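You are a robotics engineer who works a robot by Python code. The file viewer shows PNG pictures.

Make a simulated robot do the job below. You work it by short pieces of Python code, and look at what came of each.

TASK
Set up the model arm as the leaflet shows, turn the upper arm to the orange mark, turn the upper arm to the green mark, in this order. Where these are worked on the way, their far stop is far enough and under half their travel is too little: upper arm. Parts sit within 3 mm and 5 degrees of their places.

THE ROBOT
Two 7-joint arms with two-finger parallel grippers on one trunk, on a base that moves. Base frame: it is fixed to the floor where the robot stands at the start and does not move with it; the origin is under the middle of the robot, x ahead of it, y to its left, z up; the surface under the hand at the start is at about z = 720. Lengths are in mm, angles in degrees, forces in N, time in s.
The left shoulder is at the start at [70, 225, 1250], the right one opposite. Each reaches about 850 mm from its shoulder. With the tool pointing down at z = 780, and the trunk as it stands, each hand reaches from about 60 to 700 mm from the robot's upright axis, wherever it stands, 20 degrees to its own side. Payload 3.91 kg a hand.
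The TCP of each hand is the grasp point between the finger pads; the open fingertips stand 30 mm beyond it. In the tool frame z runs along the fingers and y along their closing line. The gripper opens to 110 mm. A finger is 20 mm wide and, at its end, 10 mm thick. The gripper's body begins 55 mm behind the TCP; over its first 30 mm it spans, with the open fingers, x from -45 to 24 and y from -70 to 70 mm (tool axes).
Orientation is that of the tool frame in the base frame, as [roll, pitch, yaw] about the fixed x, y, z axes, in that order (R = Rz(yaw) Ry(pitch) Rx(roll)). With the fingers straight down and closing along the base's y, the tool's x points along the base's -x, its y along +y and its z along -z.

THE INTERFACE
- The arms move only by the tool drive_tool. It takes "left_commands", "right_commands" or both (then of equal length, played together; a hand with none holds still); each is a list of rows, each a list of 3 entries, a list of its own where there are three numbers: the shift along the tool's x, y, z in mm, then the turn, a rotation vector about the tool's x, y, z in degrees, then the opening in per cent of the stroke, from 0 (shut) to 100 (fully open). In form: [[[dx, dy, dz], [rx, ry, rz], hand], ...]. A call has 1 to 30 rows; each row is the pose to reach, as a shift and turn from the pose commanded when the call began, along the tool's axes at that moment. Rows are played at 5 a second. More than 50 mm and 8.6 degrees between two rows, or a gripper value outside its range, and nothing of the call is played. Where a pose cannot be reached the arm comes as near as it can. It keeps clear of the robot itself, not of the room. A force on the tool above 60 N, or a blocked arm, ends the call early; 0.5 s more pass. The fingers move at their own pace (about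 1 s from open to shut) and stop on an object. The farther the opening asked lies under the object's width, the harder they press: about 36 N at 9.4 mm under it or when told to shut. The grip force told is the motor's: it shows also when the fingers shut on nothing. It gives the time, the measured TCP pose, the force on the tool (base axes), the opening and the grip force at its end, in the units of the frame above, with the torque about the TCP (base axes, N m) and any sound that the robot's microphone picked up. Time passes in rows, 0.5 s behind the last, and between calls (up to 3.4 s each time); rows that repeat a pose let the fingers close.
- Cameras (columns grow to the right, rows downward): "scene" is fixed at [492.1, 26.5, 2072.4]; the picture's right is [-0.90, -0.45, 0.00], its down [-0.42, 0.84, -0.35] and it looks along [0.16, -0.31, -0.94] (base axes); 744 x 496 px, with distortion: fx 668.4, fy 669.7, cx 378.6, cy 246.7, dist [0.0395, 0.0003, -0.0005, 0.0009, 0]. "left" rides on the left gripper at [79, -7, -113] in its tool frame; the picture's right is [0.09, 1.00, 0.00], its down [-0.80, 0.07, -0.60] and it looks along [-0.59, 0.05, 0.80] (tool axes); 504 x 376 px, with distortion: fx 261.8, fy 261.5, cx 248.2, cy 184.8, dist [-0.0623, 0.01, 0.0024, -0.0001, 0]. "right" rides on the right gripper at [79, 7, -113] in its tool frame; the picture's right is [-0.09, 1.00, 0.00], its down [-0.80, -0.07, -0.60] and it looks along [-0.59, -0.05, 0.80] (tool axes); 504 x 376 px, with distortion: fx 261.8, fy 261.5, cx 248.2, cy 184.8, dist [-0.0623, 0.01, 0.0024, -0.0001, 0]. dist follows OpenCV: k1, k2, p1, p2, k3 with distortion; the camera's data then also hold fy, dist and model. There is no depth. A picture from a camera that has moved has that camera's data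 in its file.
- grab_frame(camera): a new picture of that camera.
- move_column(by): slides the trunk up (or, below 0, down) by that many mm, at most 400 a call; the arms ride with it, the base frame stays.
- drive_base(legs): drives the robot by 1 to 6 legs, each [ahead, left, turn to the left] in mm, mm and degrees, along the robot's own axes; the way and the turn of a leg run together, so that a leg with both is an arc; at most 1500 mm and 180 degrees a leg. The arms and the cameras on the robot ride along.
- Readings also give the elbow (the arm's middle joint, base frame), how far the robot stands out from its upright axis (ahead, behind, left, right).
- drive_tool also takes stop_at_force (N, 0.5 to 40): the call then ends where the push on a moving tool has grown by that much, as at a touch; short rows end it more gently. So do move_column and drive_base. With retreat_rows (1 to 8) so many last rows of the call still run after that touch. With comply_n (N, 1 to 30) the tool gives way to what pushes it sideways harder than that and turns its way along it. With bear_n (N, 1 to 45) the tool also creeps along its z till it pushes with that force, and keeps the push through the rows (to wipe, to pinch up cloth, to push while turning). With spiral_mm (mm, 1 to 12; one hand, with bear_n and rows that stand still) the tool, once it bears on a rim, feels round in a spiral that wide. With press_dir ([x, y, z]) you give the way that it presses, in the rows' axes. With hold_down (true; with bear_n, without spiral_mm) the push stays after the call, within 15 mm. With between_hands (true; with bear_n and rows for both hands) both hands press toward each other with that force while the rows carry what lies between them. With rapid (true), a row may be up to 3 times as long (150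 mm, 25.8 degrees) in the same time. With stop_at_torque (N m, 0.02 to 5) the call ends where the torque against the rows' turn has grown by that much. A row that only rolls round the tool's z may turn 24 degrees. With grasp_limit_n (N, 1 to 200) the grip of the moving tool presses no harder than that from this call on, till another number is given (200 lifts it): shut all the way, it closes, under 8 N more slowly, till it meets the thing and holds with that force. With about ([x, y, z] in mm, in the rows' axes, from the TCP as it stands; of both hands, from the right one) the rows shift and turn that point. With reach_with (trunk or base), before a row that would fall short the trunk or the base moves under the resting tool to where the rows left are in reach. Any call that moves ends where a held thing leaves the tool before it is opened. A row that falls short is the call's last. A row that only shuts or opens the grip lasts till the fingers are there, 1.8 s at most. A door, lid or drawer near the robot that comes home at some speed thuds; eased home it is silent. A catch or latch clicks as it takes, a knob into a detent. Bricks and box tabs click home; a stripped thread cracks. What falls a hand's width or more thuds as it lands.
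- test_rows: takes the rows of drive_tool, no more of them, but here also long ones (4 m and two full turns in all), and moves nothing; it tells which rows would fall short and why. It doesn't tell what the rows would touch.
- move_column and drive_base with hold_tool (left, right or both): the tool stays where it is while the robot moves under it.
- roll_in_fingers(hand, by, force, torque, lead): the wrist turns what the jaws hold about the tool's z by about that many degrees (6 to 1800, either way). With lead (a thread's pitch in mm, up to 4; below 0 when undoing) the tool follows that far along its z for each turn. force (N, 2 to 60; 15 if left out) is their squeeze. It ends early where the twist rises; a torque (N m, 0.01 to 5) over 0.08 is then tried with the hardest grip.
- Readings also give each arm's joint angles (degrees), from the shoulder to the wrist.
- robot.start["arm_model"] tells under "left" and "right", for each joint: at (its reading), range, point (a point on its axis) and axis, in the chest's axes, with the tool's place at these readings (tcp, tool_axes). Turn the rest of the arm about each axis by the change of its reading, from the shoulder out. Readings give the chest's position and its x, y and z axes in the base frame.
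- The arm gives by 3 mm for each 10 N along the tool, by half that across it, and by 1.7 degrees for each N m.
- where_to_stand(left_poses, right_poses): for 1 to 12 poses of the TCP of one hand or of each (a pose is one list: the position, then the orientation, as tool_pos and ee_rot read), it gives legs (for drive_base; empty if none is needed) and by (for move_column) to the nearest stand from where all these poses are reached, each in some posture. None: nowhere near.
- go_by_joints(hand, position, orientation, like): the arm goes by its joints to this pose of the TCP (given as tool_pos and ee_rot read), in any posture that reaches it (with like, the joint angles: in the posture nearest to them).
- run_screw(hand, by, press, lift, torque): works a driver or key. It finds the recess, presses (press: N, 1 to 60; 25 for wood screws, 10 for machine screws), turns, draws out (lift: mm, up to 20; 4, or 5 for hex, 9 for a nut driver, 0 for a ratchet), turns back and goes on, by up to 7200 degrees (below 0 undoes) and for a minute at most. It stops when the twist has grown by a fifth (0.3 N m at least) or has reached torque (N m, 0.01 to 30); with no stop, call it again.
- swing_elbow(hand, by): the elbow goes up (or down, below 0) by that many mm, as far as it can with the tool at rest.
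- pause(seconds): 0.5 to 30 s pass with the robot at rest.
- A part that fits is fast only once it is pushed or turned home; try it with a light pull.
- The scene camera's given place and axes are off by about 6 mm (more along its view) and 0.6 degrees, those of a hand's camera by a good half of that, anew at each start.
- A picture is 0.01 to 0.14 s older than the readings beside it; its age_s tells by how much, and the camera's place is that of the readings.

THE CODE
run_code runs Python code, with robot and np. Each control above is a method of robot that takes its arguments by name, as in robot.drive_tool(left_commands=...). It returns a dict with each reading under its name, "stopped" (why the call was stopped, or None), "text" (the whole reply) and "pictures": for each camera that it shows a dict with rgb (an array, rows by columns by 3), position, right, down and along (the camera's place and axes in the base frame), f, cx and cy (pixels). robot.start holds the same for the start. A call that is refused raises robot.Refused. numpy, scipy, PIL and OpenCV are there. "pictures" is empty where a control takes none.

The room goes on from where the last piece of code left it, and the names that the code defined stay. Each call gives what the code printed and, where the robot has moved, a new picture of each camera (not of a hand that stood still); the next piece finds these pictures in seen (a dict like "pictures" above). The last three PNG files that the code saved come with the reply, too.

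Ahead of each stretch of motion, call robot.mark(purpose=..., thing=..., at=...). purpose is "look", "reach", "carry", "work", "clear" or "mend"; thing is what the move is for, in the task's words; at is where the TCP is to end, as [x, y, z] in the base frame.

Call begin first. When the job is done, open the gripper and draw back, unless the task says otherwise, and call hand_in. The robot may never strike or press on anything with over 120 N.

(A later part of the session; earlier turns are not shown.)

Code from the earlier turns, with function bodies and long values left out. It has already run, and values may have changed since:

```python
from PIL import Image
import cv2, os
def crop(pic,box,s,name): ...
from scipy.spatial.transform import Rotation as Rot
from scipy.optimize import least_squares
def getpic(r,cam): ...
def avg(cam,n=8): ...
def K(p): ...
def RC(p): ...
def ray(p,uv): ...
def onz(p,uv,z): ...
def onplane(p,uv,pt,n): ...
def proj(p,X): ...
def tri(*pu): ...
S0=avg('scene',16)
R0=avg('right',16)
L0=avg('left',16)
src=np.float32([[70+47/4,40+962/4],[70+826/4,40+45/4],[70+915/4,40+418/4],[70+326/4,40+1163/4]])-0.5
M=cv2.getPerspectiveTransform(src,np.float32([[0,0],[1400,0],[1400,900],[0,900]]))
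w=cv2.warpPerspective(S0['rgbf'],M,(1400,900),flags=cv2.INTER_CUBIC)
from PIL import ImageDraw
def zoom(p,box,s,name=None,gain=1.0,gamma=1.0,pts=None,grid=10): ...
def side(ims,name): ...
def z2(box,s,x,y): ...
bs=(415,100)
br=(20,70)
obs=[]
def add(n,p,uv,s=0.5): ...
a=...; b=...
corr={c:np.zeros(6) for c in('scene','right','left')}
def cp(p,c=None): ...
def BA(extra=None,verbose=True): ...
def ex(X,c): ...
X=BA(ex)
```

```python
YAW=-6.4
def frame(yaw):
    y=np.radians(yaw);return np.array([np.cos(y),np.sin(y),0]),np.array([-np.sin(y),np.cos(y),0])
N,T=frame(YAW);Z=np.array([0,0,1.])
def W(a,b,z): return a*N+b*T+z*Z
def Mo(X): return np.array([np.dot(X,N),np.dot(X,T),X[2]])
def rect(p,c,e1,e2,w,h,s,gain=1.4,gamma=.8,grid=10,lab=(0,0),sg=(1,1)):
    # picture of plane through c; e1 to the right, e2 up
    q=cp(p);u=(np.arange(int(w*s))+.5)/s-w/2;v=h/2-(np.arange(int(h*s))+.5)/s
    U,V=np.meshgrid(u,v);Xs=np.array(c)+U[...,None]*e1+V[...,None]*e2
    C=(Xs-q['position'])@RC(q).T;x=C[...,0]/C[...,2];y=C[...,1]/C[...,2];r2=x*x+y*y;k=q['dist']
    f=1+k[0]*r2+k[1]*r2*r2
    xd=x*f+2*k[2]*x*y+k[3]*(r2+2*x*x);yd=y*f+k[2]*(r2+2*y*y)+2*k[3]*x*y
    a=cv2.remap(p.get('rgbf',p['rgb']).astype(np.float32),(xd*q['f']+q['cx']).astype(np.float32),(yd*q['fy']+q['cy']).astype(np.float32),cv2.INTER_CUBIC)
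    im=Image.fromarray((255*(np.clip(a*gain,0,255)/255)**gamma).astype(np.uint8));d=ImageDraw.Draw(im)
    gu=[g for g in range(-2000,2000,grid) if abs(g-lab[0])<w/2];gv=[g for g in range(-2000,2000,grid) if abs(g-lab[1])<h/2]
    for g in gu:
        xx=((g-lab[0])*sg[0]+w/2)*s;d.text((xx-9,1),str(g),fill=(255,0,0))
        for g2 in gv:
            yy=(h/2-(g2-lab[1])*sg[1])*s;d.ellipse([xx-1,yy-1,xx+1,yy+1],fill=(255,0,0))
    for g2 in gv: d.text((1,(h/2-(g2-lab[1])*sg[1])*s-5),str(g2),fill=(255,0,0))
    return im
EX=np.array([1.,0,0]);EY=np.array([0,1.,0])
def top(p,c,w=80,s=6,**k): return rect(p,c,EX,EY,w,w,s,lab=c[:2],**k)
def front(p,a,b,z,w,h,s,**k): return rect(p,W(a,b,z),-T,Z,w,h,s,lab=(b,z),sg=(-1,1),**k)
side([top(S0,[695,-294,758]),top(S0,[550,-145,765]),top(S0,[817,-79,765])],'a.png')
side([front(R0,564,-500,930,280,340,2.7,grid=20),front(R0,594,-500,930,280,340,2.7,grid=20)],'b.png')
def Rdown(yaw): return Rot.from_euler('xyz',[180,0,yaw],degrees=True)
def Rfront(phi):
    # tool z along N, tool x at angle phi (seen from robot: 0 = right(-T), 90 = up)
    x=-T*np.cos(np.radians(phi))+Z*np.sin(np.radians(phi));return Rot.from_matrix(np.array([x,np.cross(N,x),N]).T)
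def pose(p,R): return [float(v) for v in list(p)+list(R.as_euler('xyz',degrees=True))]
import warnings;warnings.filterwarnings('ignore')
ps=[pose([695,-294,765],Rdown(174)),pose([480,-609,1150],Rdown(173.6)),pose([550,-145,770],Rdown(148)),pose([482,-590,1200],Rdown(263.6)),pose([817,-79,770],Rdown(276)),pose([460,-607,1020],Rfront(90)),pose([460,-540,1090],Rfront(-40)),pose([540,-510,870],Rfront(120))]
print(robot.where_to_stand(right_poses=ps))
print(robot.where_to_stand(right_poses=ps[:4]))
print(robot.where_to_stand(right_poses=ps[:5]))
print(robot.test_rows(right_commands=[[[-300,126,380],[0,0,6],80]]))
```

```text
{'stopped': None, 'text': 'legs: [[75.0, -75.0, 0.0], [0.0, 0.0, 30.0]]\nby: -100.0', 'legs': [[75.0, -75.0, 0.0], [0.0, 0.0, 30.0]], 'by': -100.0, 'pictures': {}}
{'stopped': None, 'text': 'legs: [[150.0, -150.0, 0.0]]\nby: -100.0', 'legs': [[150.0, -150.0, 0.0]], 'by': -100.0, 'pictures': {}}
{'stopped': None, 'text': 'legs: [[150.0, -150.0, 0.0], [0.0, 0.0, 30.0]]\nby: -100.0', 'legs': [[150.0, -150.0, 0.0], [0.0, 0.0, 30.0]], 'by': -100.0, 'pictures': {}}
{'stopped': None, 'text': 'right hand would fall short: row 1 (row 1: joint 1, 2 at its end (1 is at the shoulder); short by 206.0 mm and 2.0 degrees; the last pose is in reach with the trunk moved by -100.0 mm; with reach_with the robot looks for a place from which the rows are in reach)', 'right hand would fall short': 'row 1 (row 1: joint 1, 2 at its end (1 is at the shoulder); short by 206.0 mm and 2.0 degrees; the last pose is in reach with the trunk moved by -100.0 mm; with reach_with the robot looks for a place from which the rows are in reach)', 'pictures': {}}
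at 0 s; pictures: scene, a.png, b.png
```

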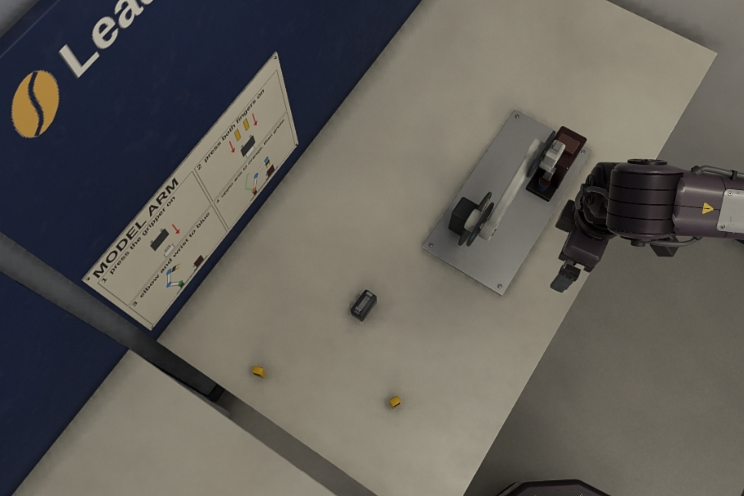

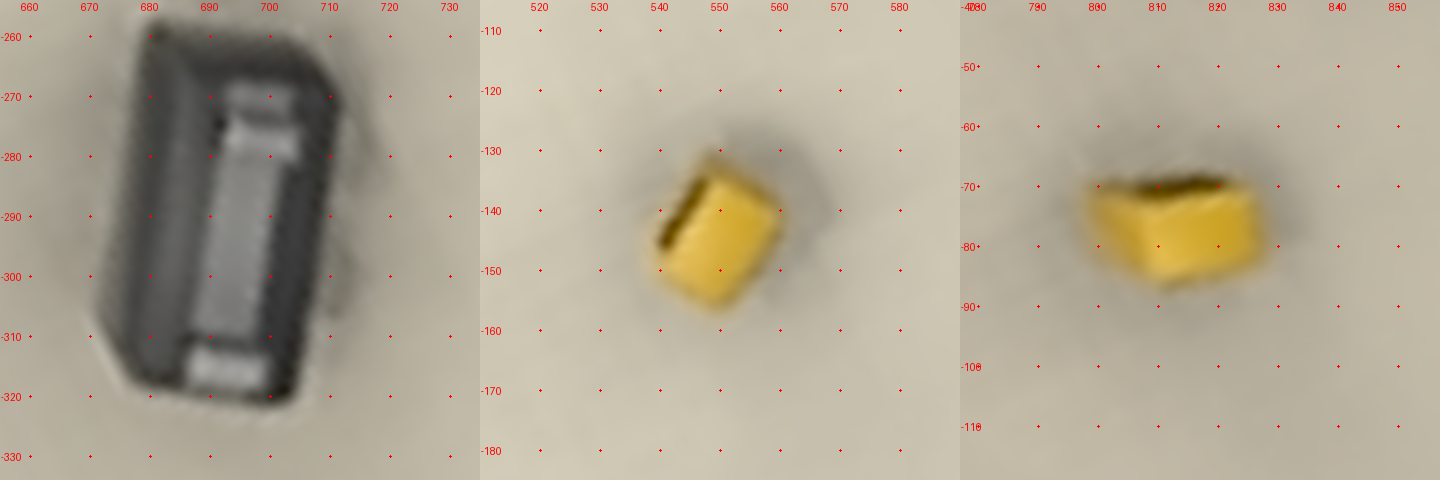

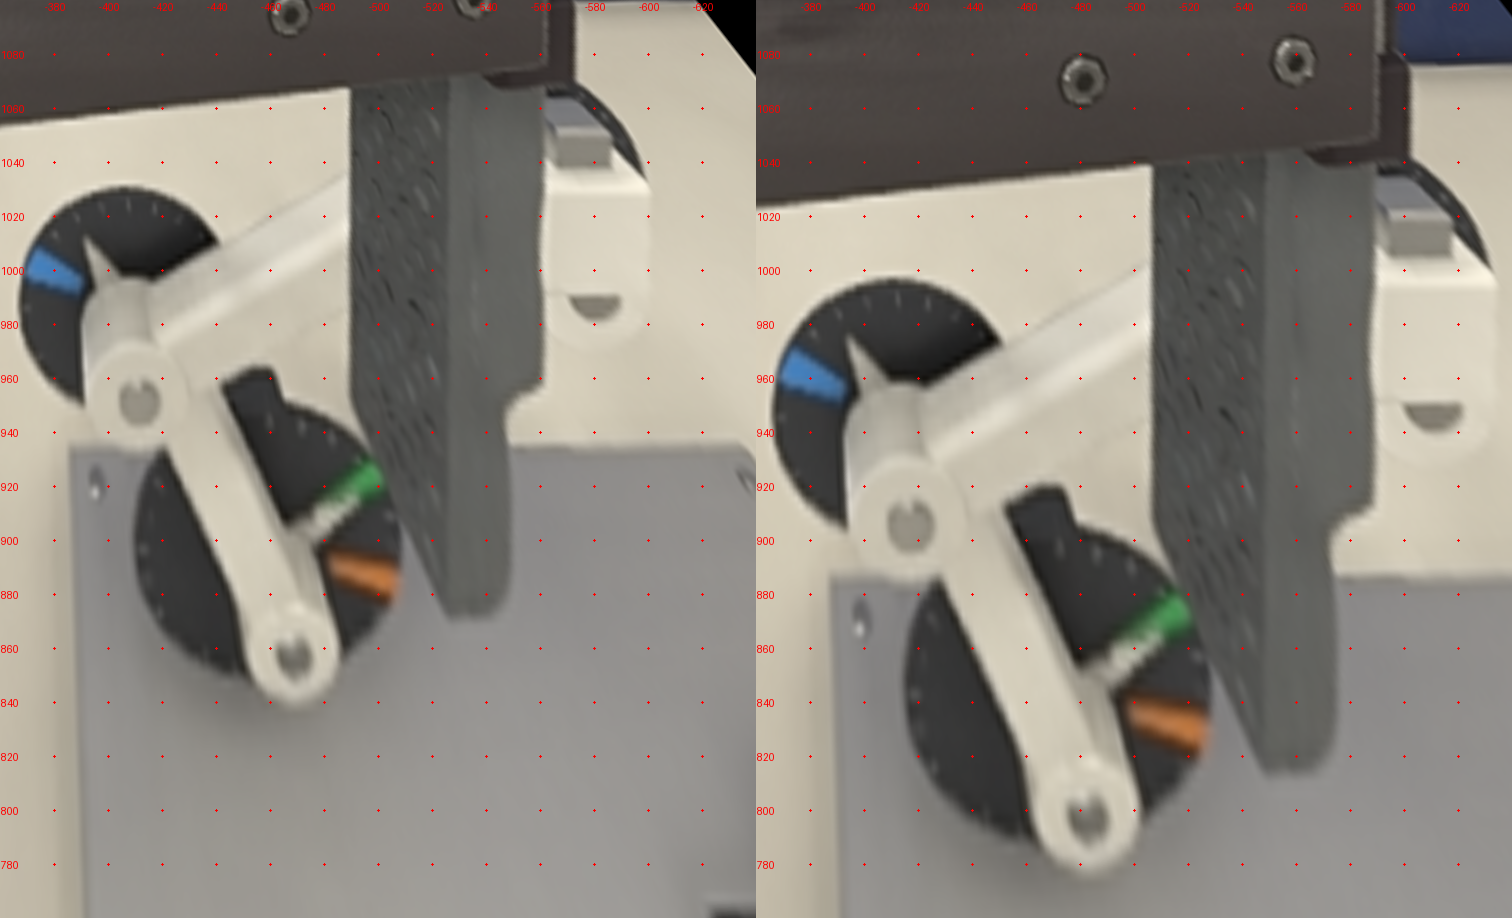

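```python
AM=robot.start['arm_model']
def rodr(k,t):
    Kx=np.array([[0,-k[2],k[1]],[k[2],0,-k[0]],[-k[1],k[0],0]]);return np.eye(3)+np.sin(t)*Kx+(1-np.cos(t))*Kx@Kx
def fk(q,h='right'):
    m=AM[h];R=np.eye(3);t=np.zeros(3);pts=[];axs=[]
    for i in range(7):
        p=np.array(m['point'][i]);k=np.array(m['axis'][i]);k=k/np.linalg.norm(k)
        pts.append(R@p+t);axs.append(R@k)
        Ri=rodr(k,np.radians(q[i]-m['at'][i]));t=t+R@(p-Ri@p);R=R@Ri
    return R@np.array(m['tcp'])+t,R@np.array(m['tool_axes']).T,np.array(pts),np.array(axs)
def ik(p,R,st,q0,h='right',it=60):
    Rb=rodr([0,0,1],np.radians(st[2]));c=np.array([st[0],st[1],st[3]])
    pl=Rb.T@(np.array(p)-c);Rl=Rb.T@R.as_matrix();lim=np.array(AM[h]['range']);q=np.array(q0,float)
    for k in range(it):
        t,Rt,pts,axs=fk(q,h)
        e=np.r_[(pl-t)/300,Rot.from_matrix(Rl@Rt.T).as_rotvec()]
        if np.linalg.norm(e)<1e-3: break
        J=np.vstack([np.cross(axs,t-pts).T/300,axs.T]);free=np.ones(7)
        for _ in range(3):
            Jf=J*free;dq=np.degrees(Jf.T@np.linalg.solve(Jf@Jf.T+2e-3*np.eye(6),e))
            hit=((q<=lim[:,0]+1e-6)&(dq<0))|((q>=lim[:,1]-1e-6)&(dq>0))
            if not hit.any():break
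            free[hit]=0
        dq*=min(1,15/max(abs(dq).max(),1e-9));q=np.clip(q+dq,lim[:,0],lim[:,1])
    return q,np.linalg.norm(e)*300,pts@Rb.T+c
def simpath(way,st,q,n=6,pr=True,h='right'):
    Rb=rodr([0,0,1],np.radians(st[2]));t,Rt,_,_=fk(q,h);p0=Rb@t+[st[0],st[1],st[3]];R0_=Rot.from_matrix(Rb@Rt);out=[]
    for nm,p,R in way:
        dv=(R*R0_.inv()).as_rotvec();me=0
        for s in np.linspace(0,1,n+1)[1:]:
            q,e,pts=ik(p0+(np.array(p)-p0)*s,Rot.from_rotvec(dv*s)*R0_,st,q,h);me=max(me,e)
        if pr: print('  ',nm,q.round().astype(int),'err',round(e),round(me),'elbow',pts[3].round())
        out.append(e);p0=np.array(p);R0_=R
    return out,q
way=[('g',[695,-294,762],Rdown(171)),('gp',[480,-609,1110],Rdown(173.6)),('B',[817,-79,770],Rdown(189)),('Bp',[478,-628,1170],Rdown(173.6)),('A',[550,-145,770],Rdown(238)),('Ap',[482,-590,1170],Rdown(173.6)),
 ('w0',[460,-607,1020],Rfront(-90)),('w1',[460,-540,1090],Rfront(-220)),('u',[530,-500,890],Rfront(-240))]
for st in [(75,-75,30,1150),(150,-150,30,1150),(100,0,30,1100),(150,0,20,1100),(200,0,0,1100)]:
    print(st);simpath(way,st,AM['right']['at'])
```

```text
(75, -75, 30, 1150)
   g [-60 118  18  86 -46  16 151] err 0 0 elbow [ 493. -397. 1208.]
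   gp [ 32 147 -59  86 -84  45  82] err 0 0 elbow [ 228. -451. 1360.]
   B [-66 147  19  74 -30  30 159] err 76 76 elbow [ 532. -252. 1238.]
   Bp [ 13 147 -65  69 -84  64  67] err 17 17 elbow [ 293. -415. 1388.]
   A [ 46  67 -62 112 -84 -19 102] err 0 9 elbow [ 469. -417. 1066.]
   Ap [ 18 147 -58  76 -84  59  75] err 38 38 elbow [ 278. -422. 1384.]
   w0 [157 147 -58  85 -84  -2  35] err 128 128 elbow [ 243. -443.  932.]
   w1 [162 147 -60 102 -84  -3 172] err 144 144 elbow [ 261. -432.  923.]
   u [160 147 -77  69 -84   3 172] err 204 204 elbow [ 261. -435.  925.]
(150, -150, 30, 1150)
   g [-57 119  19 105 -47   6 165] err 0 0 elbow [ 568. -466. 1218.]
   gp [ 41 147 -59 101 -84  41  93] err 82 82 elbow [ 279. -540. 1341.]
   B [-66 147  29  84 -38  22 164] err 74 74 elbow [ 607. -324. 1240.]
   Bp [  9 147 -73  72 -84  75  60] err 107 107 elbow [ 380. -484. 1389.]
   A [ 74  54 -97 120 -77 -18 127] err 0 75 elbow [ 595. -420. 1097.]
   Ap [ 170   39 -147  144  -84   53  172] err 373 373 elbow [ 460. -439. 1384.]
   w0 [139 147 -62 144 -84 -19 103] err 249 436 elbow [ 229. -568. 1023.]
   w1 [170 147 -59 144 -84 -19 172] err 311 311 elbow [ 364. -491.  914.]
   u [170 147 -85 144 -84 -35 172] err 480 480 elbow [ 373. -489.  914.]
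(100, 0, 30, 1100)
   g [-24  99   1  90 -67   8 132] err 0 0 elbow [ 451. -399. 1135.]
   gp [ 13 146 -75  66 -75  69  65] err 0 0 elbow [ 319. -343. 1335.]
   B [-66 147  16  68 -36  38 152] err 9 9 elbow [ 557. -178. 1187.]
   Bp [ -6 141 -92  49 -74  98  51] err 0 0 elbow [ 392. -327. 1319.]
   A [ 33  87 -47 126 -81 -10 100] err 0 22 elbow [ 444. -406. 1083.]
   Ap [ -4 147 -84  57 -84  90  48] err 1 38 elbow [ 374. -309. 1341.]
   w0 [148 147 -50  81 -84   3  36] err 72 72 elbow [ 239. -383.  900.]
   w1 [153 147 -50  96 -84   3 172] err 94 94 elbow [ 253. -374.  889.]
   u [160 147 -66  72 -84  -1 172] err 151 151 elbow [ 283. -360.  876.]
(150, 0, 20, 1100)
   g [-44 115  13  99 -55  13 144] err 0 0 elbow [ 479. -408. 1180.]
   gp [ 16 147 -59  73 -84  59  64] err 3 3 elbow [ 296. -375. 1336.]
   B [-66 147  33  78 -46  26 148] err 35 35 elbow [ 570. -250. 1191.]
   Bp [-10 147 -77  56 -84  93  43] err 3 6 elbow [ 393. -342. 1337.]
   A [ 70  74 -83 129 -84 -12 107] err 0 27 elbow [ 479. -419. 1067.]
   Ap [-25 147 -90  58 -84 115  32] err 26 37 elbow [ 447. -322. 1318.]
   w0 [147 147 -60  87 -84  11  41] err 74 74 elbow [ 219. -403.  902.]
   w1 [150 147 -58  98 -84  13 172] err 104 104 elbow [ 230. -399.  895.]
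   u [154 147 -80  73 -84  14 172] err 162 162 elbow [ 250. -394.  885.]
(200, 0, 0, 1100)
   g [-62 141  32  96 -48  18 152] err 0 0 elbow [ 488. -404. 1198.]
   gp [  6 145 -29  81 -84  57  73] err 0 0 elbow [ 260. -405. 1341.]
   B [-66 147  49  95 -47  15 145] err 133 133 elbow [ 509. -375. 1195.]
   Bp [  1 147 -31  71 -84  62  66] err 34 36 elbow [ 277. -396. 1347.]
   A [-65 147  47 126 -55   1 118] err 0 0 elbow [ 507. -376. 1199.]
   Ap [  9 147 -26  82 -84  57  75] err 40 40 elbow [ 245. -395. 1347.]
   w0 [159 147 -81 103 -84  12  49] err 47 47 elbow [ 180. -405.  876.]
   w1 [162 147 -81 107 -84  17 172] err 99 99 elbow [ 189. -405.  873.]
   u [ 145  147 -119   88  -55   37  172] err 148 148 elbow [ 138. -403.  896.]
at 0 s; pictures: none, as the robot has not moved
```

```python
def ik(p,R,st,q0,h='right',it=50):
    Rb=rodr([0,0,1],np.radians(st[2]));c=np.array([st[0],st[1],st[3]])
    pl=Rb.T@(np.array(p)-c);Rl=Rb.T@R.as_matrix();lim=np.array(AM[h]['range']);q=np.array(q0,float)
    for k in range(it):
        t,Rt,pts,axs=fk(q,h)
        e=np.r_[(pl-t)/300,Rot.from_matrix(Rl@Rt.T).as_rotvec()]
        if k>15 and np.linalg.norm(e)<1e-3: break
        J=np.vstack([np.cross(axs,t-pts).T/300,axs.T]);free=np.ones(7)
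        g=10*(np.exp(-(q-lim[:,0])/12)-np.exp(-(lim[:,1]-q)/12)) if k<15 else np.zeros(7)
        for _ in range(3):
            Jf=J*free;Ji=Jf.T@np.linalg.inv(Jf@Jf.T+2e-3*np.eye(6));dq=np.degrees(Ji@e)+(np.eye(7)-Ji@Jf)@(g*free)
            hit=((q<=lim[:,0]+1e-6)&(dq<0))|((q>=lim[:,1]-1e-6)&(dq>0))
            if not hit.any():break
            free[hit]=0
        dq*=min(1,10/max(abs(dq).max(),1e-9));q=np.clip(q+dq,lim[:,0],lim[:,1])
    return q,np.linalg.norm(e)*300,pts@Rb.T+c
wl=[('g',[695,-294,762],Rdown(171)),('gp',[480,-609,1130],Rdown(173.6)),('B',[817,-79,770],Rdown(99)),('Bp',[478,-628,1180],Rdown(83.6)),('B',[817,-79,770],Rdown(189)),('Bp',[478,-628,1180],Rdown(173.6)),('A',[550,-145,770],Rdown(148)),('Ap',[482,-590,1180],Rdown(83.6))]
wr=[('w0',[460,-607,1020],Rfront(-90)),('w1',[460,-540,1090],Rfront(-220)),('u',[530,-500,890],Rfront(-240))]
for st in [(50,-250,-45,1150),(70,-300,-45,1150),(70,-330,-35,1150),(70,-280,-55,1150),(70,-280,-55,1200)]:
    print(st);simpath(wl,st,AM['left']['at'],h='left');simpath(wr,st,AM['right']['at'])
```

```text
(50, -250, -45, 1150)
   g [-66 134  21  84 -40  21 163] err 0 0 elbow [ 549. -129. 1220.]
   gp [-55 147  77  84 -84  31 172] err 130 130 elbow [ 515. -188. 1296.]
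   B [-66 127  -9  60 -15  43  81] err 5 37 elbow [ 548.  -87. 1205.]
   Bp [-52 147  82  91 -84  31 101] err 134 134 elbow [ 507. -180. 1311.]
   B [-66 127  -9  60 -15  43 171] err 5 58 elbow [ 548.  -87. 1205.]
   Bp [-51 147  78  83 -84  34 172] err 152 152 elbow [ 507. -180. 1311.]
   A [ -4 108 -35 122 -47  -4 128] err 0 81 elbow [ 477.   51. 1229.]
   Ap [-47 147  77  92 -84  35 100] err 109 109 elbow [ 498. -171. 1327.]
   w0 [-66 147  39 120  37 -38  94] err 30 30 elbow [   2. -735. 1242.]
   w1 [-66 147  41 144  71 -60 172] err 134 134 elbow [ 1.000e+00 -7.360e+02  1.241e+03]
   u [-66 147  27 144  72 -50 172] err 320 320 elbow [  -3. -738. 1237.]
(70, -300, -45, 1150)
   g [-60 124  17  92 -43  15 158] err 0 0 elbow [ 562. -125. 1221.]
   gp [-48 147  69  88 -84  39 172] err 112 112 elbow [ 521. -223. 1322.]
   B [-61 118  -4  61 -28  39  65] err 0 7 elbow [ 557.  -92. 1200.]
   Bp [-45 147  77  95 -84  37 103] err 102 102 elbow [ 514. -217. 1332.]
   B [-63 115   2  59 -35  38 149] err 0 28 elbow [ 555.  -83. 1192.]
   Bp [-44 147  70  87 -84  42 172] err 131 131 elbow [ 512. -214. 1336.]
   A [-61  59  47 121 -83 -21 107] err 0 67 elbow [ 380.   82. 1068.]
   Ap [-40 147  72  97 -84  41 102] err 79 79 elbow [ 503. -205. 1348.]
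   w0 [-66 147  41 127  38 -43  89] err 39 39 elbow [  22. -785. 1242.]
   w1 [-66 147  39 144  71 -53 172] err 126 126 elbow [  21. -786. 1241.]
   u [-66 147  26 144  70 -45 172] err 319 319 elbow [  17. -788. 1237.]
(70, -330, -35, 1150)
   g [-66 137  21  87 -39  20 159] err 0 0 elbow [ 542. -144. 1225.]
   gp [-54 147  80  93 -84  34 172] err 130 130 elbow [ 513. -185. 1304.]
   B [-66 133 -10  62 -10  43  80] err 18 36 elbow [ 536. -100. 1210.]
   Bp [-50 147  86 100 -84  34 101] err 131 131 elbow [ 504. -179. 1317.]
   B [-66 131  -4  62 -19  42 163] err 18 56 elbow [ 539. -115. 1216.]
   Bp [-49 147  81  92 -84  38 172] err 151 151 elbow [ 502. -178. 1321.]
   A [ -6 107 -32 121 -49  -4 119] err 0 79 elbow [ 441.   40. 1223.]
   Ap [-46 147  82 100 -84  38 100] err 106 106 elbow [ 493. -172. 1332.]
   w0 [-66 147  32 132  57 -53  76] err 26 26 elbow [ 105. -817. 1240.]
   w1 [-66 147  39 144  77 -61 172] err 82 82 elbow [ 107. -816. 1242.]
   u [-66 147  24 144  84 -55 172] err 289 289 elbow [ 104. -819. 1239.]
(70, -280, -55, 1150)
   g [-43 107   6  96 -51   8 152] err 0 0 elbow [ 571. -102. 1200.]
   gp [-40 147  55  86 -84  46 172] err 94 94 elbow [ 516. -262. 1344.]
   B [-32 103 -24  63 -40  33  54] err 0 12 elbow [ 561.  -76. 1193.]
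   Bp [-37 147  64  93 -84  42 104] err 71 71 elbow [ 509. -256. 1353.]
   B [-23  92 -10  55 -62  20 125] err 0 0 elbow [ 551.  -50. 1148.]
   Bp [-36 147  56  84 -84  47 172] err 109 109 elbow [ 508. -252. 1355.]
   A [ 22 121 -79 128 -31  -4 122] err 0 59 elbow [ 485.  -13. 1280.]
   Ap [-32 147  59  95 -84  46 103] err 51 51 elbow [ 499. -239. 1367.]
   w0 [-66 147  49 124  26 -32  96] err 73 73 elbow [ -60. -749. 1245.]
   w1 [-66 147  34 144  71 -39 172] err 177 177 elbow [ -61. -749. 1243.]
   u [-66 147  18 144  70 -27 172] err 356 356 elbow [ -64. -750. 1239.]
(70, -280, -55, 1200)
   g [-60 113  10  92 -38  10 157] err 0 0 elbow [ 584. -141. 1244.]
   gp [-48 147  59  84 -84  41 172] err 92 92 elbow [ 529. -283. 1369.]
   B [-62 104  -6  59 -26  36  63] err 0 21 elbow [ 574.  -98. 1217.]
   Bp [-44 147  67  93 -84  37 106] err 54 54 elbow [ 522. -273. 1384.]
   B [ 10  79 -31  42 -68   7 112] err 0 0 elbow [ 549.  -62. 1136.]
   Bp [-43 147  59  84 -84  43 172] err 101 101 elbow [ 521. -271. 1385.]
   A [  7 113 -73 122 -23  -7 123] err 0 70 elbow [ 522.  -37. 1298.]
   Ap [-38 147  61  96 -84  41 105] err 32 32 elbow [ 512. -258. 1399.]
   w0 [-66 147  43 124  29 -30  95] err 100 100 elbow [ -61. -749. 1293.]
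   w1 [-66 147  28 144  71 -35 172] err 186 186 elbow [ -62. -750. 1292.]
   u [-66 147  14 144  70 -25 172] err 377 377 elbow [ -65. -751. 1289.]
at 0 s; pictures: none, as the robot has not moved
```

```python
seeds=[[0,125,10,110,-70,35,115],[60,50,-50,100,-60,0,100],[110,45,-120,90,-40,20,120],[150,40,-120,80,-50,50,100],[30,80,-30,90,-70,0,100],[20,30,0,100,0,0,0],[20,30,0,100,0,0,120],[20,30,0,100,0,0,-120],[90,30,-90,80,-60,30,0],[90,30,-90,80,-60,30,-120]]
def gik(p,R,st,h,all=False):
    lim=np.array(AM[h]['range']);o=[]
    for s in seeds:
        q,e,pts=ik(p,R,st,s,h,it=40)
        if e<1: o.append((round(float(min((q-lim[:,0]).min(),(lim[:,1]-q).min()))),q.round().astype(int).tolist(),pts[3].round().astype(int).tolist()))
    o.sort(reverse=True)
    if all: return o
    a=[x for x in o if x[1][1]>90][:1];b=[x for x in o if x[1][1]<=90][:1]
    return a+b
for st in [(70,-300,-45,1150),(70,-300,-55,1200)]:
    print(st)
    for nm,p,R in wl: print('  L',nm,gik(p,R,st,'left'))
    for nm,p,R in wr: print('  R',nm,gik(p,R,st,'right'))
for st in [(100,0,30,1120),(100,20,15,1100)]:
    print(st)
    for nm,p,R in way: print('  R',nm,gik(p,R,st,'right'))
```

```text
(70, -300, -45, 1150)
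  L g [(7, [-59, 124, 17, 93, -42, 15, 158], [562, -127, 1223]), (20, [96, 70, -122, 89, -64, 3, 145], [556, -77, 1152])]
  L gp [(10, [149, 4, -137, 83, -61, 63, -162], [402, -300, 1399])]
  L B [(4, [-62, 116, 0, 60, -33, 38, 61], [556, -85, 1194]), (17, [94, 74, -130, 50, -62, 23, 36], [547, -57, 1145])]
  L Bp [(7, [148, -5, -140, 67, -75, 73, 92], [370, -334, 1395])]
  L B [(2, [-64, 114, 7, 58, -40, 36, 146], [554, -78, 1186]), (20, [92, 74, -127, 49, -63, 22, 125], [547, -56, 1142])]
  L Bp [(1, [153, -5, -146, 74, -54, 76, -161], [357, -318, 1409])]
  L A [(20, [61, 109, -95, 124, -58, -9, 115], [433, 67, 1187]), (1, [-60, 59, 47, 121, -83, -21, 107], [380, 82, 1067])]
  L Ap [(10, [153, 3, -137, 78, -72, 69, 96], [386, -291, 1411])]
  R w0 [(22, [87, 36, -120, 122, 44, -41, 64], [23, -798, 1126])]
  R w1 [(14, [27, 17, -60, 130, 21, -47, 147], [7, -658, 896])]
  R u [(22, [1, -1, -52, 98, 13, -9, 148], [-15, -504, 851])]
(70, -300, -55, 1200)
  L g [(9, [-57, 107, 10, 92, -42, 8, 152], [578, -134, 1235]), (23, [89, 83, -124, 90, -56, 0, 142], [565, -97, 1188])]
  L gp [(13, [145, 23, -133, 96, -70, 47, -159], [478, -307, 1423])]
  L B [(2, [-64, 100, 1, 55, -33, 35, 55], [568, -103, 1206]), (31, [63, 85, -108, 48, -53, 26, 36], [558, -86, 1174])]
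  L Bp [(11, [148, 16, -135, 87, -73, 56, 105], [444, -323, 1441])]
  L B [(0, [-66, 99, 5, 55, -36, 34, 143], [566, -100, 1203]), (23, [25, 83, -59, 44, -61, 19, 118], [554, -81, 1157])]
  L Bp [(8, [150, 14, -139, 88, -68, 58, -163], [434, -319, 1448])]
  L A [(24, [54, 115, -108, 120, -38, -10, 111], [468, 12, 1260]), (3, [-63, 38, 49, 116, -79, -29, 91], [342, 47, 1084])]
  L Ap [(10, [152, 22, -135, 95, -74, 54, 106], [458, -285, 1444])]
  R w0 [(32, [36, 25, -73, 112, 17, -23, 37], [-70, -685, 977])]
  R w1 [(24, [16, 7, -59, 120, 10, -35, 142], [-39, -573, 916])]
  R u [(16, [3, -7, -55, 84, 7, -1, 148], [-19, -474, 905])]
(100, 0, 30, 1120)
  R g [(24, [-32, 102, 3, 89, -60, 10, 135], [460, -390, 1162]), (13, [112, 87, -131, 87, -71, 2, 128], [448, -404, 1119])]
  R gp [(1, [17, 146, -74, 69, -74, 64, 69], [306, -352, 1350])]
  R B [(19, [95, 40, -127, 52, -65, 23, 127], [568, -198, 1131])]
  R Bp [(6, [-2, 141, -87, 51, -78, 90, 51], [379, -335, 1340])]
  R A [(18, [-36, 104, 10, 126, -62, -6, 102], [467, -382, 1171]), (11, [111, 86, -131, 125, -73, -10, 99], [453, -399, 1122])]
  R Ap []
  R w0 [(1, [52, 146, -143, 95, 82, 11, 116], [182, -414, 1256]), (4, [-62, 1, 98, 103, -34, 34, 59], [52, -315, 982])]
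  R w1 [(9, [-54, -2, 114, 120, -47, 25, -163], [60, -291, 950])]
  R u [(6, [-60, -4, 67, 113, -10, 25, -162], [47, -286, 963])]
(100, 20, 15, 1100)
  R g [(8, [-58, 131, 18, 83, -46, 25, 145], [456, -346, 1191]), (17, [105, 60, -129, 78, -67, 13, 131], [442, -383, 1131])]
  R gp [(4, [-4, 143, -50, 63, -76, 70, 69], [298, -358, 1331]), (0, [159, 34, 86, 60, 84, 67, -169], [351, -336, 1323])]
  R B [(16, [51, 5, 7, 47, -16, -99, 14], [466, -142, 928])]
  R Bp [(2, [-22, 145, -67, 47, -72, 99, 58], [363, -336, 1316])]
  R A [(14, [-51, 133, 25, 120, -48, 7, 108], [448, -339, 1220]), (16, [112, 60, -131, 118, -66, 0, 101], [439, -382, 1151])]
  R Ap []
  R w0 [(5, [50, 142, -118, 104, 64, 14, 109], [100, -416, 1239]), (23, [-43, 20, 98, 106, -53, 19, 53], [71, -344, 899])]
  R w1 [(13, [-52, 16, 103, 124, -45, 16, -159], [29, -335, 931])]
  R u [(4, [92, 143, -135, 115, 37, 12, -139], [52, -426, 1077]), (9, [-57, 14, 58, 116, -9, 16, -161], [19, -325, 934])]
at 0 s; pictures: none, as the robot has not moved
```

```python
lim=np.array(AM['right']['range'])
for b in [(80,-30,35),(80,-30,45),(80,0,40),(80,-60,40),(90,-20,35)]:
  for zl,zh in [(1120,1330)]:
    print(b,zl,zh);
    for nm,p,R,z in [('g',[695,-294,762],Rdown(171),zl),('g+',[695,-294,900],Rdown(171),zl),('gp',[480,-609,1110],Rdown(173.6),zh),('B',[817,-79,772],Rdown(189),zl),('B+',[817,-79,860],Rdown(189),zl),('Bp',[478,-628,1180],Rdown(173.6),zh),('A',[550,-145,772],Rdown(238),zl),('Ap',[482,-590,1180],Rdown(173.6),zh)]:
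        q,e,pts=ik(p,R,b+(z,),AM['right']['at']);print('  ',nm,q.round().astype(int),round(e),pts[3].round())
print(onz(cp(L0),(127,62),722),onz(cp(L0),(504,140),722),onz(cp(L0),(123,50),722),onz(cp(L0),(190,38),0),onz(cp(L0),(445,100),0))
```

```text
(80, -30, 35) 1120 1330
   g [ -8  92 -12  86 -70   3 131] 0 [ 452. -409. 1125.]
   g+ [  0 118 -22  96 -65  26 140] 0 [ 432. -385. 1256.]
   gp [ 49 139 -91  86 -61  32  87] 0 [ 254. -442. 1470.]
   B [-66 147   8  67 -25  40 161] 16 [ 552. -170. 1206.]
   B+ [-62 143  22  61 -53  42 141] 0 [ 547. -188. 1218.]
   Bp [ 42 141 -84  79 -69  40  80] 0 [ 261. -427. 1495.]
   A [-29 108   1 125 -58  -3 106] 0 [ 478. -374. 1191.]
   Ap [ 44 144 -81  89 -69  36  86] 0 [ 242. -423. 1500.]
(80, -30, 45) 1120 1330
   g [ 25 109 -66  93 -50  15 138] 0 [ 472. -365. 1196.]
   g+ [ 28 123 -53  99 -65  25 136] 0 [ 428. -368. 1259.]
   gp [ 71 146 -94  74 -81  19  70] 0 [ 255. -430. 1408.]
   B [-64 129  14  68 -42  34 146] 0 [ 576. -178. 1189.]
   B+ [-50 128  13  70 -56  36 139] 0 [ 561. -198. 1228.]
   Bp [ 55 146 -93  68 -78  35  67] 0 [ 281. -410. 1466.]
   A [ 17 112 -52 130 -51  -4 103] 0 [ 475. -354. 1216.]
   Ap [ 58 147 -87  74 -84  29  71] 11 [ 269. -414. 1457.]
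(80, 0, 40) 1120 1330
   g [ 18 105 -54  89 -54  15 133] 0 [ 459. -359. 1181.]
   g+ [ 19 120 -44  95 -65  26 133] 0 [ 423. -354. 1255.]
   gp [ 56 139 -98  73 -67  33  76] 0 [ 276. -406. 1446.]
   B [-66 135  12  65 -37  37 148] 0 [ 566. -159. 1191.]
   B+ [-54 132  16  67 -55  38 137] 0 [ 552. -182. 1226.]
   Bp [ 48 138 -92  63 -75  41  67] 0 [ 294. -395. 1470.]
   A [ 13 109 -46 128 -53  -3  99] 0 [ 455. -353. 1208.]
   Ap [ 49 144 -88  76 -74  36  75] 0 [ 267. -389. 1480.]
(80, -60, 40) 1120 1330
   g [  9 101 -39  93 -59   9 140] 0 [ 473. -411. 1167.]
   g+ [ 12 119 -33 100 -66  24 142] 0 [ 439. -402. 1255.]
   gp [ 62 146 -91  89 -73  23  83] 0 [ 235. -466. 1440.]
   B [-66 147   1  67 -19  42 168] 4 [ 562. -161. 1205.]
   B+ [-59 139  21  64 -54  40 143] 0 [ 558. -203. 1222.]
   Bp [ 51 147 -86  83 -75  34  78] 0 [ 248. -447. 1482.]
   A [-18 102  -8 127 -62  -6 108] 0 [ 493. -391. 1170.]
   Ap [ 59 147 -80  88 -84  26  81] 8 [ 234. -458. 1458.]
(90, -20, 35) 1120 1330
   g [  0  98 -27  90 -63   8 134] 0 [ 459. -400. 1151.]
   g+ [  5 118 -27  97 -66  25 139] 0 [ 431. -383. 1256.]
   gp [ 49 139 -92  85 -61  32  85] 0 [ 261. -432. 1469.]
   B [-66 147   6  68 -24  40 161] 7 [ 562. -161. 1206.]
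   B+ [-60 141  22  65 -54  40 141] 0 [ 554. -194. 1224.]
   Bp [ 43 141 -86  78 -69  40  77] 0 [ 269. -418. 1493.]
   A [-18 102  -8 127 -62  -6 104] 0 [ 473. -384. 1172.]
   Ap [ 46 145 -81  87 -71  35  83] 0 [ 246. -417. 1494.]
[389.43444198  48.3606026  722.        ] [481.23245402 953.48752256 722.        ] [366.76445875  43.88321403 722.        ] [427.87435789  43.5306163    0.        ] [ 580.39303722 1324.41910129    0.        ]
at 0 s; pictures: none, as the robot has not moved
```

```python
ST={'r':robot.start};LOG=[]
def upd(r,show=True):
    ST['r']=r;LOG.append({k:v for k,v in r.items() if k!='pictures'})
    if show: print('\n'.join(l for l in r['text'].split('\n') if not l.startswith(('left','chest axes','stands','trunk travel'))))
    return r
def cur():
    r=ST['r'];return np.array(r['right_tool_pos'],float),Rot.from_euler('xyz',r['right_ee_rot'],degrees=True)
G={'w':110.}
def torows(poses,base=None):
    p0,R0_=base or cur()
    return [[R0_.inv().apply(np.array(p)-p0).round(3).tolist(),np.degrees((R0_.inv()*R).as_rotvec()).round(3).tolist(),float(np.clip(w/1.1,0,100))] for p,R,w in poses]
def ease(n):
    v=np.minimum(1,np.minimum(np.arange(n)+1,n-np.arange(n))/3.);return np.cumsum(v)/v.sum()
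def plan(p,R=None,w=None,via=(),step=40,rstep=7.5,base=None,rdone=1.0):
    p0,R0_=base or cur();R=R0_ if R is None else R;w0=G['w'];w=w0 if w is None else w
    C=np.array([p0]+[np.array(v,float) for v in via]+[np.array(p,float)]);t=np.linspace(0,1,400)
    from scipy.special import comb
    m=len(C)-1;B=sum(comb(m,i)*(t**i*(1-t)**(m-i))[:,None]*C[i] for i in range(m+1))
    L=np.r_[0,np.cumsum(np.linalg.norm(np.diff(B,axis=0),axis=1))]+t*1e-6;dv=(R*R0_.inv()).as_rotvec();A=np.degrees(np.linalg.norm(dv))/rdone
    n=1
    while True:
        s=ease(n);d=np.diff(np.r_[0,s]).max()
        if d*L[-1]<=step and d*A<=rstep:break
        n+=1
    return [(np.array([np.interp(x*L[-1],L,B[:,k]) for k in range(3)]),Rot.from_rotvec(dv*min(1,x/rdone))*R0_,w) for x in s]
def go(p,R=None,w=None,via=(),step=40,rstep=7.5,base=None,rdone=1.0,test=True,**k):
    ps=plan(p,R,w,via,step,rstep,base,rdone);rows=torows(ps,base)
    if test:
        t=robot.test_rows(right_commands=rows)['text']
        if 'short' in t and 'would fall short' in t: print(t);raise Exception('short')
    r=upd(robot.drive_tool(right_commands=rows,**k));G['w']=ps[-1][2];ST['cmd']=(ps[-1][0],ps[-1][1]);return r
def snap(cam='right',n=8):
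    p=avg(cam,n);p['cam']=cam;p['tool']=cur();return p
robot.mark(purpose='reach',thing='gripper of the model arm',at=[694,-294,763])
upd(robot.drive_base(legs=[[76,-38.5,40]]))
R1=snap()
```

```text
t: 2.4
right_tool_pos: [654.4, -80.0, 1150.0]
right_ee_rot: [179.8, -0.1, -140.0]
right_ft_force: [0.9, -0.1, 0.3]
right_wrist_torque: [0.01, 0.02, 0.01]
right_gripper_width: 109.7
right_grip_force: 0.1
right_joint angles: [-4.3, 123.5, 11.5, 108.4, -84.0, 33.5, 115.0]
right_elbow: [463.7, -307.5, 1417.3]
robot x, y, heading: [82.9, -7.9, 40.0]
chest position: [84.8, -9.5, 1250.2]
at 2 s; pictures: scene, right, left
```

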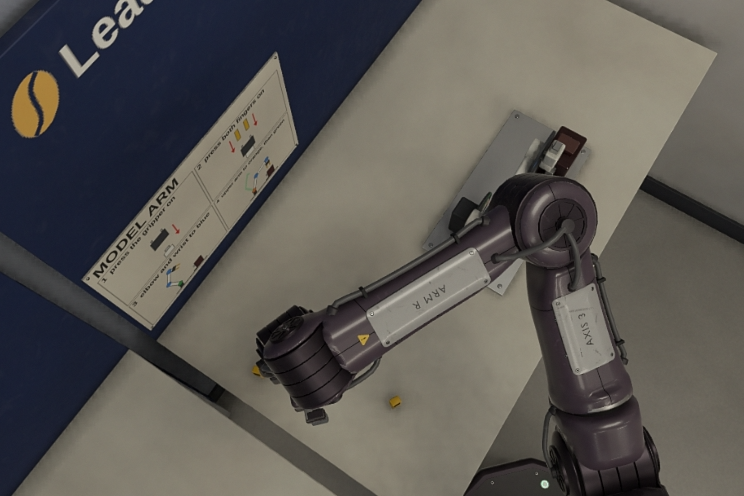

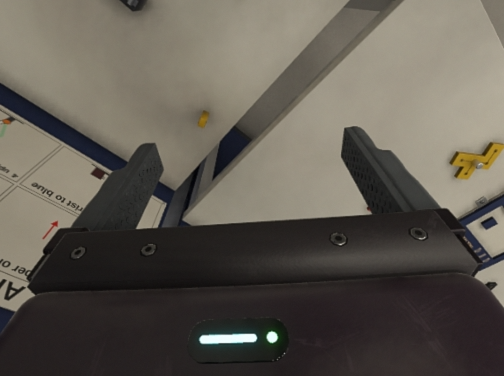

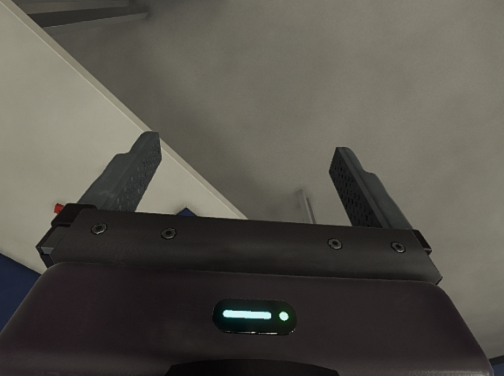

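```python
upd(robot.move_column(by=-130),False)
go([693,-294,850],Rdown(171),80)
R2=snap();print(R2['position'])
zoom(R2,(130,20,380,220),5,'a.png',gain=1.4,gamma=.7)
zoom(R1,(180,95,230,145),12,'b.png',gain=1.4)
```

```text
t: 7.3
right_tool_pos: [693.2, -293.2, 851.6]
right_ee_rot: [-179.9, 0.4, 171.1]
right_ft_force: [0.2, -0.4, -0.6]
right_wrist_torque: [0.01, 0.01, -0.02]
right_gripper_width: 79.8
right_grip_force: 0.1
right_joint angles: [19.3, 117.1, -49.4, 98.0, -58.7, 21.2, 137.1]
right_elbow: [435.9, -366.2, 1240.1]
right joints allow a turn about the tool's z of: [40.0, -340.0]
robot x, y, heading: [82.9, -7.9, 40.0]
chest position: [85.4, -8.4, 1120.2]
[ 616.1 -271.4  964. ]
at 7 s; pictures: scene, right, left, a.png, b.png
```

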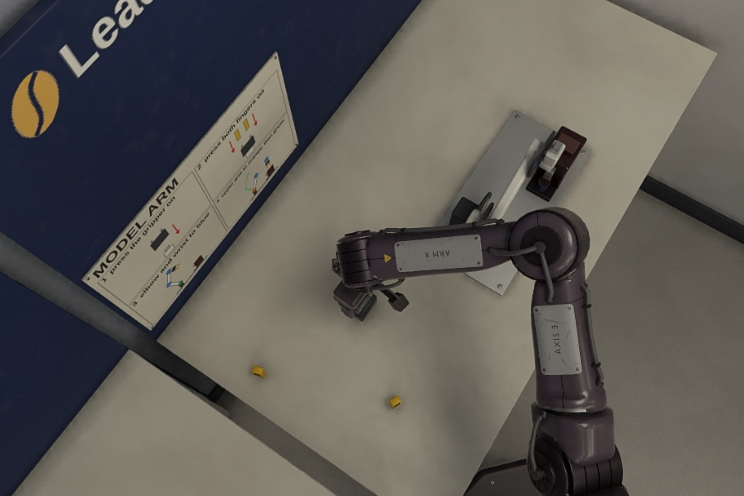

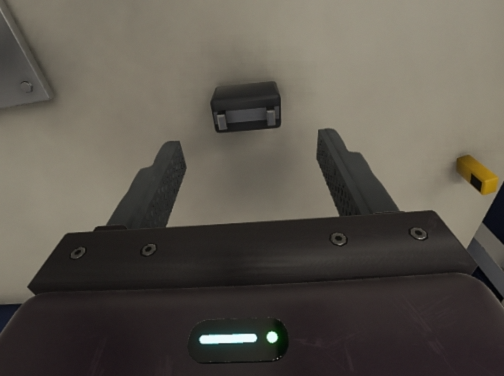

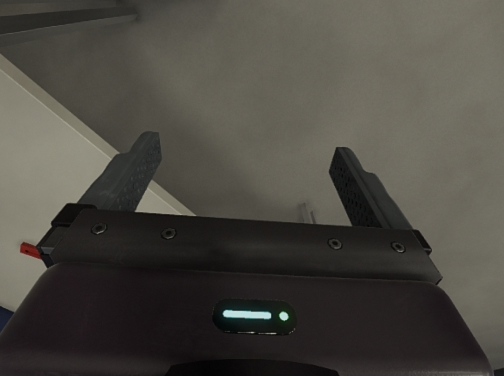

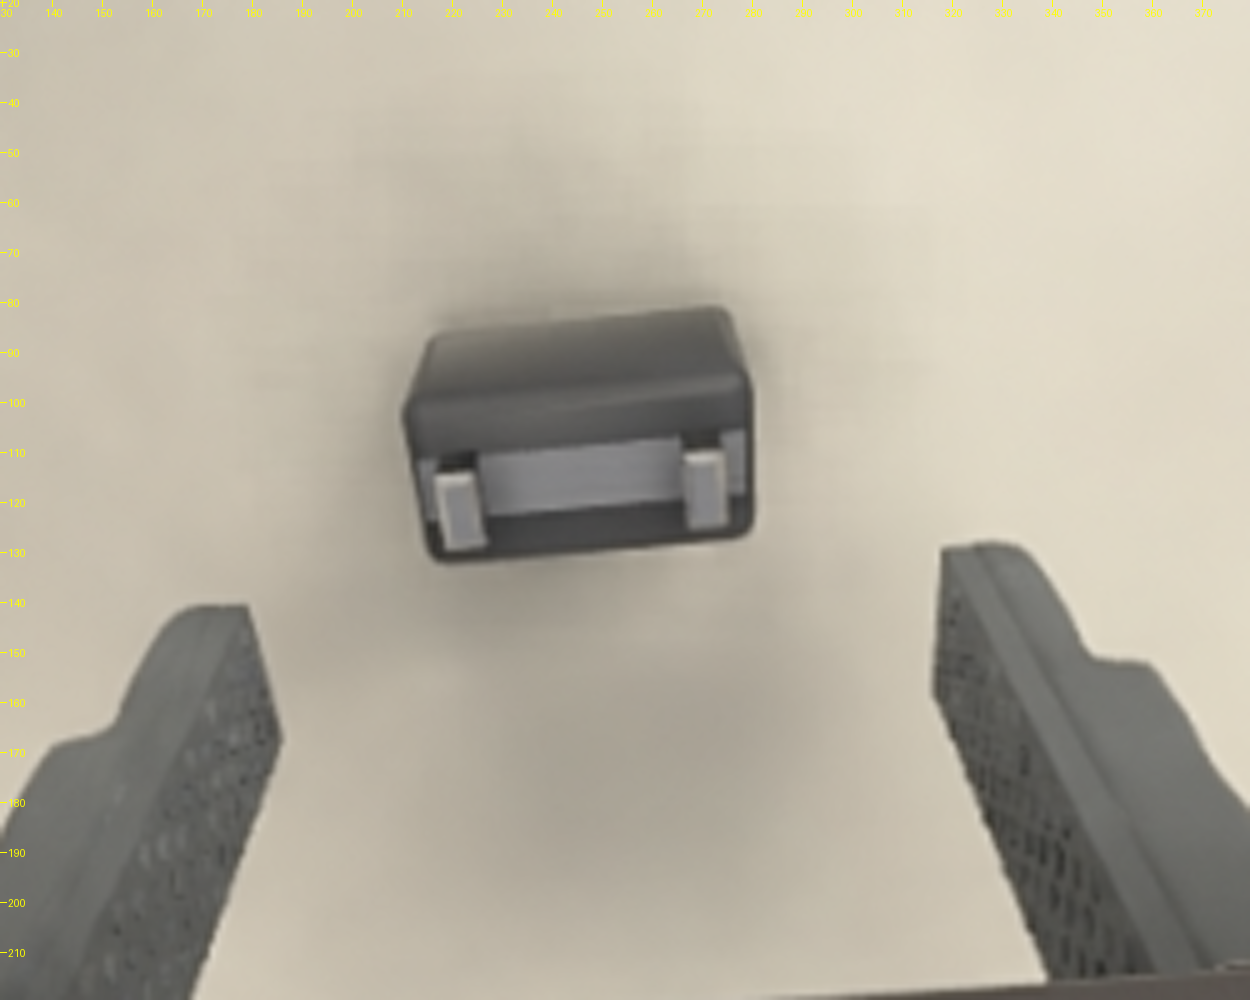

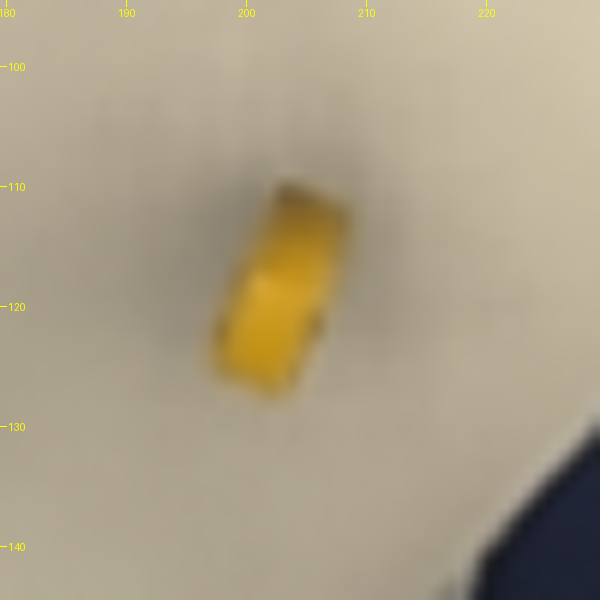

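```python
side([zoom(R2,(0,60,70,120),9,gain=1.4),zoom(R2,(444,145,504,205),9,gain=1.4)],'a.png')
b2=(130,20)
add('gs1',R2,z2(b2,5,461,511));add('gs2',R2,z2(b2,5,706,489))
add('gs1',S0,(368.7,293.2));add('gs2',S0,(357.5,308.5))
add('gs1',R0,(303.5,186),1);add('gs2',R0,(320.5,186),1)
add('fB',S0,(257.3,369.2));add('fB',R1,(201.5,122.5));add('fB',R2,(491.5,186),1)
add('sc1',R2,(26,87.5))
X=BA(ex)
def tocam(p):
    t,R=p['tool'];return R.inv().apply(p['position']-t),R.inv().apply(RC(p))
print(tocam(R1),tocam(R2))
t,R=R2['tool']
for u in [(248,605),(283,740),(942,548),(933,692)]:
    print(R.inv().apply(onplane(R2,z2(b2,5,*u),t+R.apply([0,0,30]),R.apply([0,0,1]))-t).round(1))
side([top(R2,[695,-294,757],s=8,gamma=.6),top(R2,[695,-294,764],s=8,gamma=.6)],'b.png')
```

```text
scene [-0.8  -2.95 -2.11 -0.25  0.36  0.26]
right [-0.57  0.19  3.01  0.23 -0.04 -0.01]
left [ 0.04 -0.59 -0.74 -0.07  0.02 -0.01]
c1 [ 645.9 -467.2  728.9] [(-0.1, -0.1), (-0.0, -0.1)]
c2 [ 449.5 -445.8  728.9] [(0.0, 0.1), (-0.1, 0.1)]
c3 [ 601.8 -872.2  728.9] [(-0.2, -0.0), (-0.1, -0.2)]
c4 [ 405.2 -850.   728.8] [(-0.0, 0.6), (-0.4, 0.4)]
elb [ 516.7 -472.4  949.5] [(0.0, -0.5), (0.3, -0.2)]
fA [ 552.3 -145.7  765. ] [(-0.1, -0.1), (0.1, 0.1), (-0.0, -0.3)]
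fB [816.8 -78.2 769.8] [(0.3, 0.3), (-0.0, 0.2), (-0.3, 0.4)]
g [ 697.1 -294.2  759.2] [(0.1, 0.0), (-0.0, -0.2), (0.1, 1.1)]
gs1 [ 693.9 -312.6  769.5] [(-0.2, 0.1), (-0.2, 0.3), (1.0, -0.8)]
gs2 [ 699.3 -274.6  770. ] [(-0.0, -0.0), (-0.0, 0.0), (0.2, 0.0)]
m1 [ 429.5 -806.7  828.8] [(-0.1, 0.1), (-0.1, -0.0)]
m2 [ 488.  -815.8  827.4] [(0.3, -0.3), (0.3, 0.0)]
m3 [ 441.1 -726.1  826.5] [(-0.1, 0.1), (-0.1, 0.0)]
sc1 [ 632.  -481.7  730. ] [(-0.2, -0.7), (-0.1, 0.3), (0.1, -0.4)]
sc2 [ 462.8 -462.4  730. ] [(0.2, -0.1), (0.2, 0.1)]
sc3 [ 589.4 -857.2  730. ] [(-0.0, -0.0), (-0.0, -0.0)]
sc4 [ 421.  -838.3  730. ] [(0.1, 0.0), (0.0, 0.1)]
stud [ 482.1 -610.7 1074.7] [(-0.1, 0.1), (-0.1, 0.0)]
(array([  78.18389136,    8.26434617, -112.93555558]), array([[-0.08781788,  0.99609112,  0.00162374],
       [-0.80014458, -0.06957511, -0.59574391],
       [-0.59335349, -0.05358224,  0.80318348]])) (array([  78.75775997,    9.41220031, -112.96918044]), array([[-0.08753981,  0.99613654, -0.00122744],
       [-0.80129811, -0.07105572, -0.5940973 ],
       [-0.59181518, -0.05110176,  0.80444163]]))
[ 10.7 -38.5  30. ]
[ -8.9 -38.6  30. ]
[10.8 44.9 30. ]
[-9.  45.1 30. ]
at 7 s; pictures: a.png, b.png
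```

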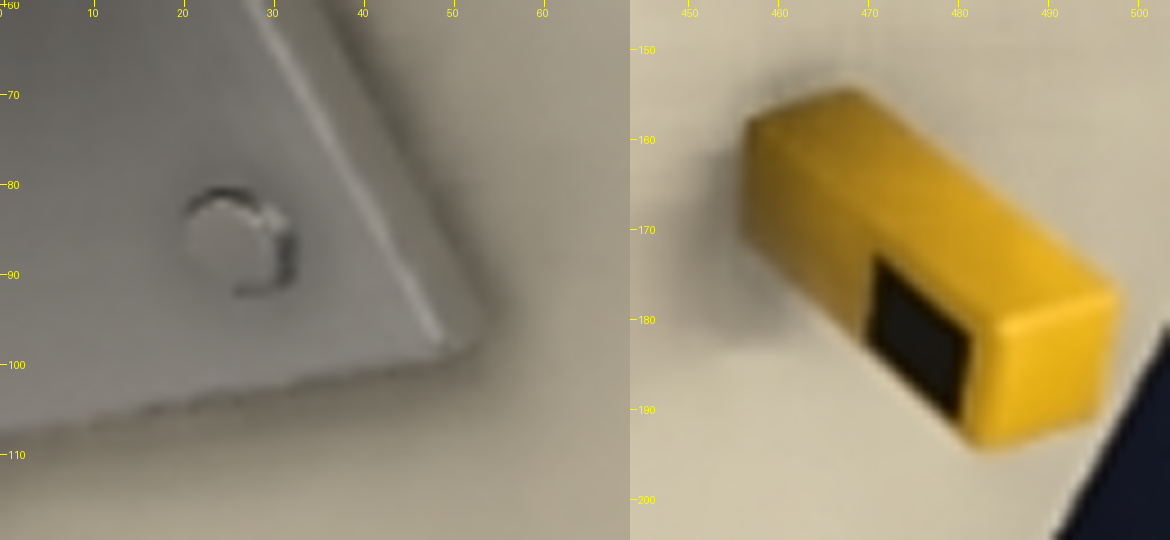

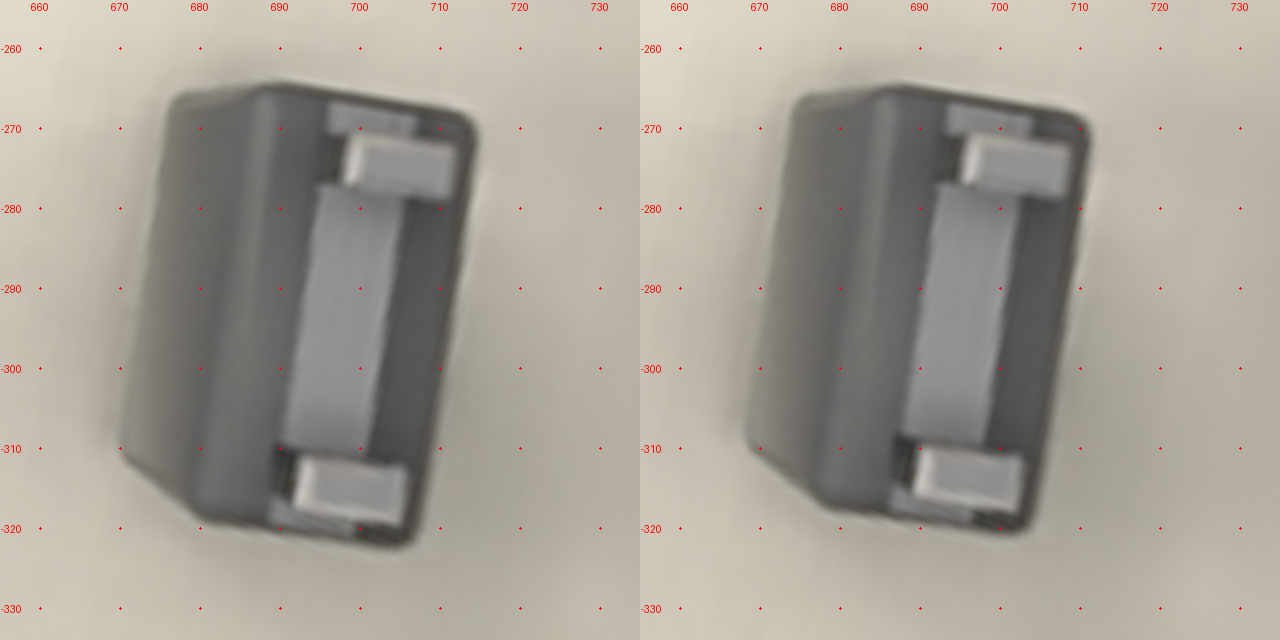

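```python
side([zoom(R0,(135,135,175,185),9,gain=1.4),zoom(R0,(330,118,370,168),9,gain=1.4),zoom(R2,(158,133,198,183),9,gain=1.4),zoom(R2,(305,120,345,170),9,gain=1.4)],'a.png')
```

```text
at 7 s; pictures: a.png
```

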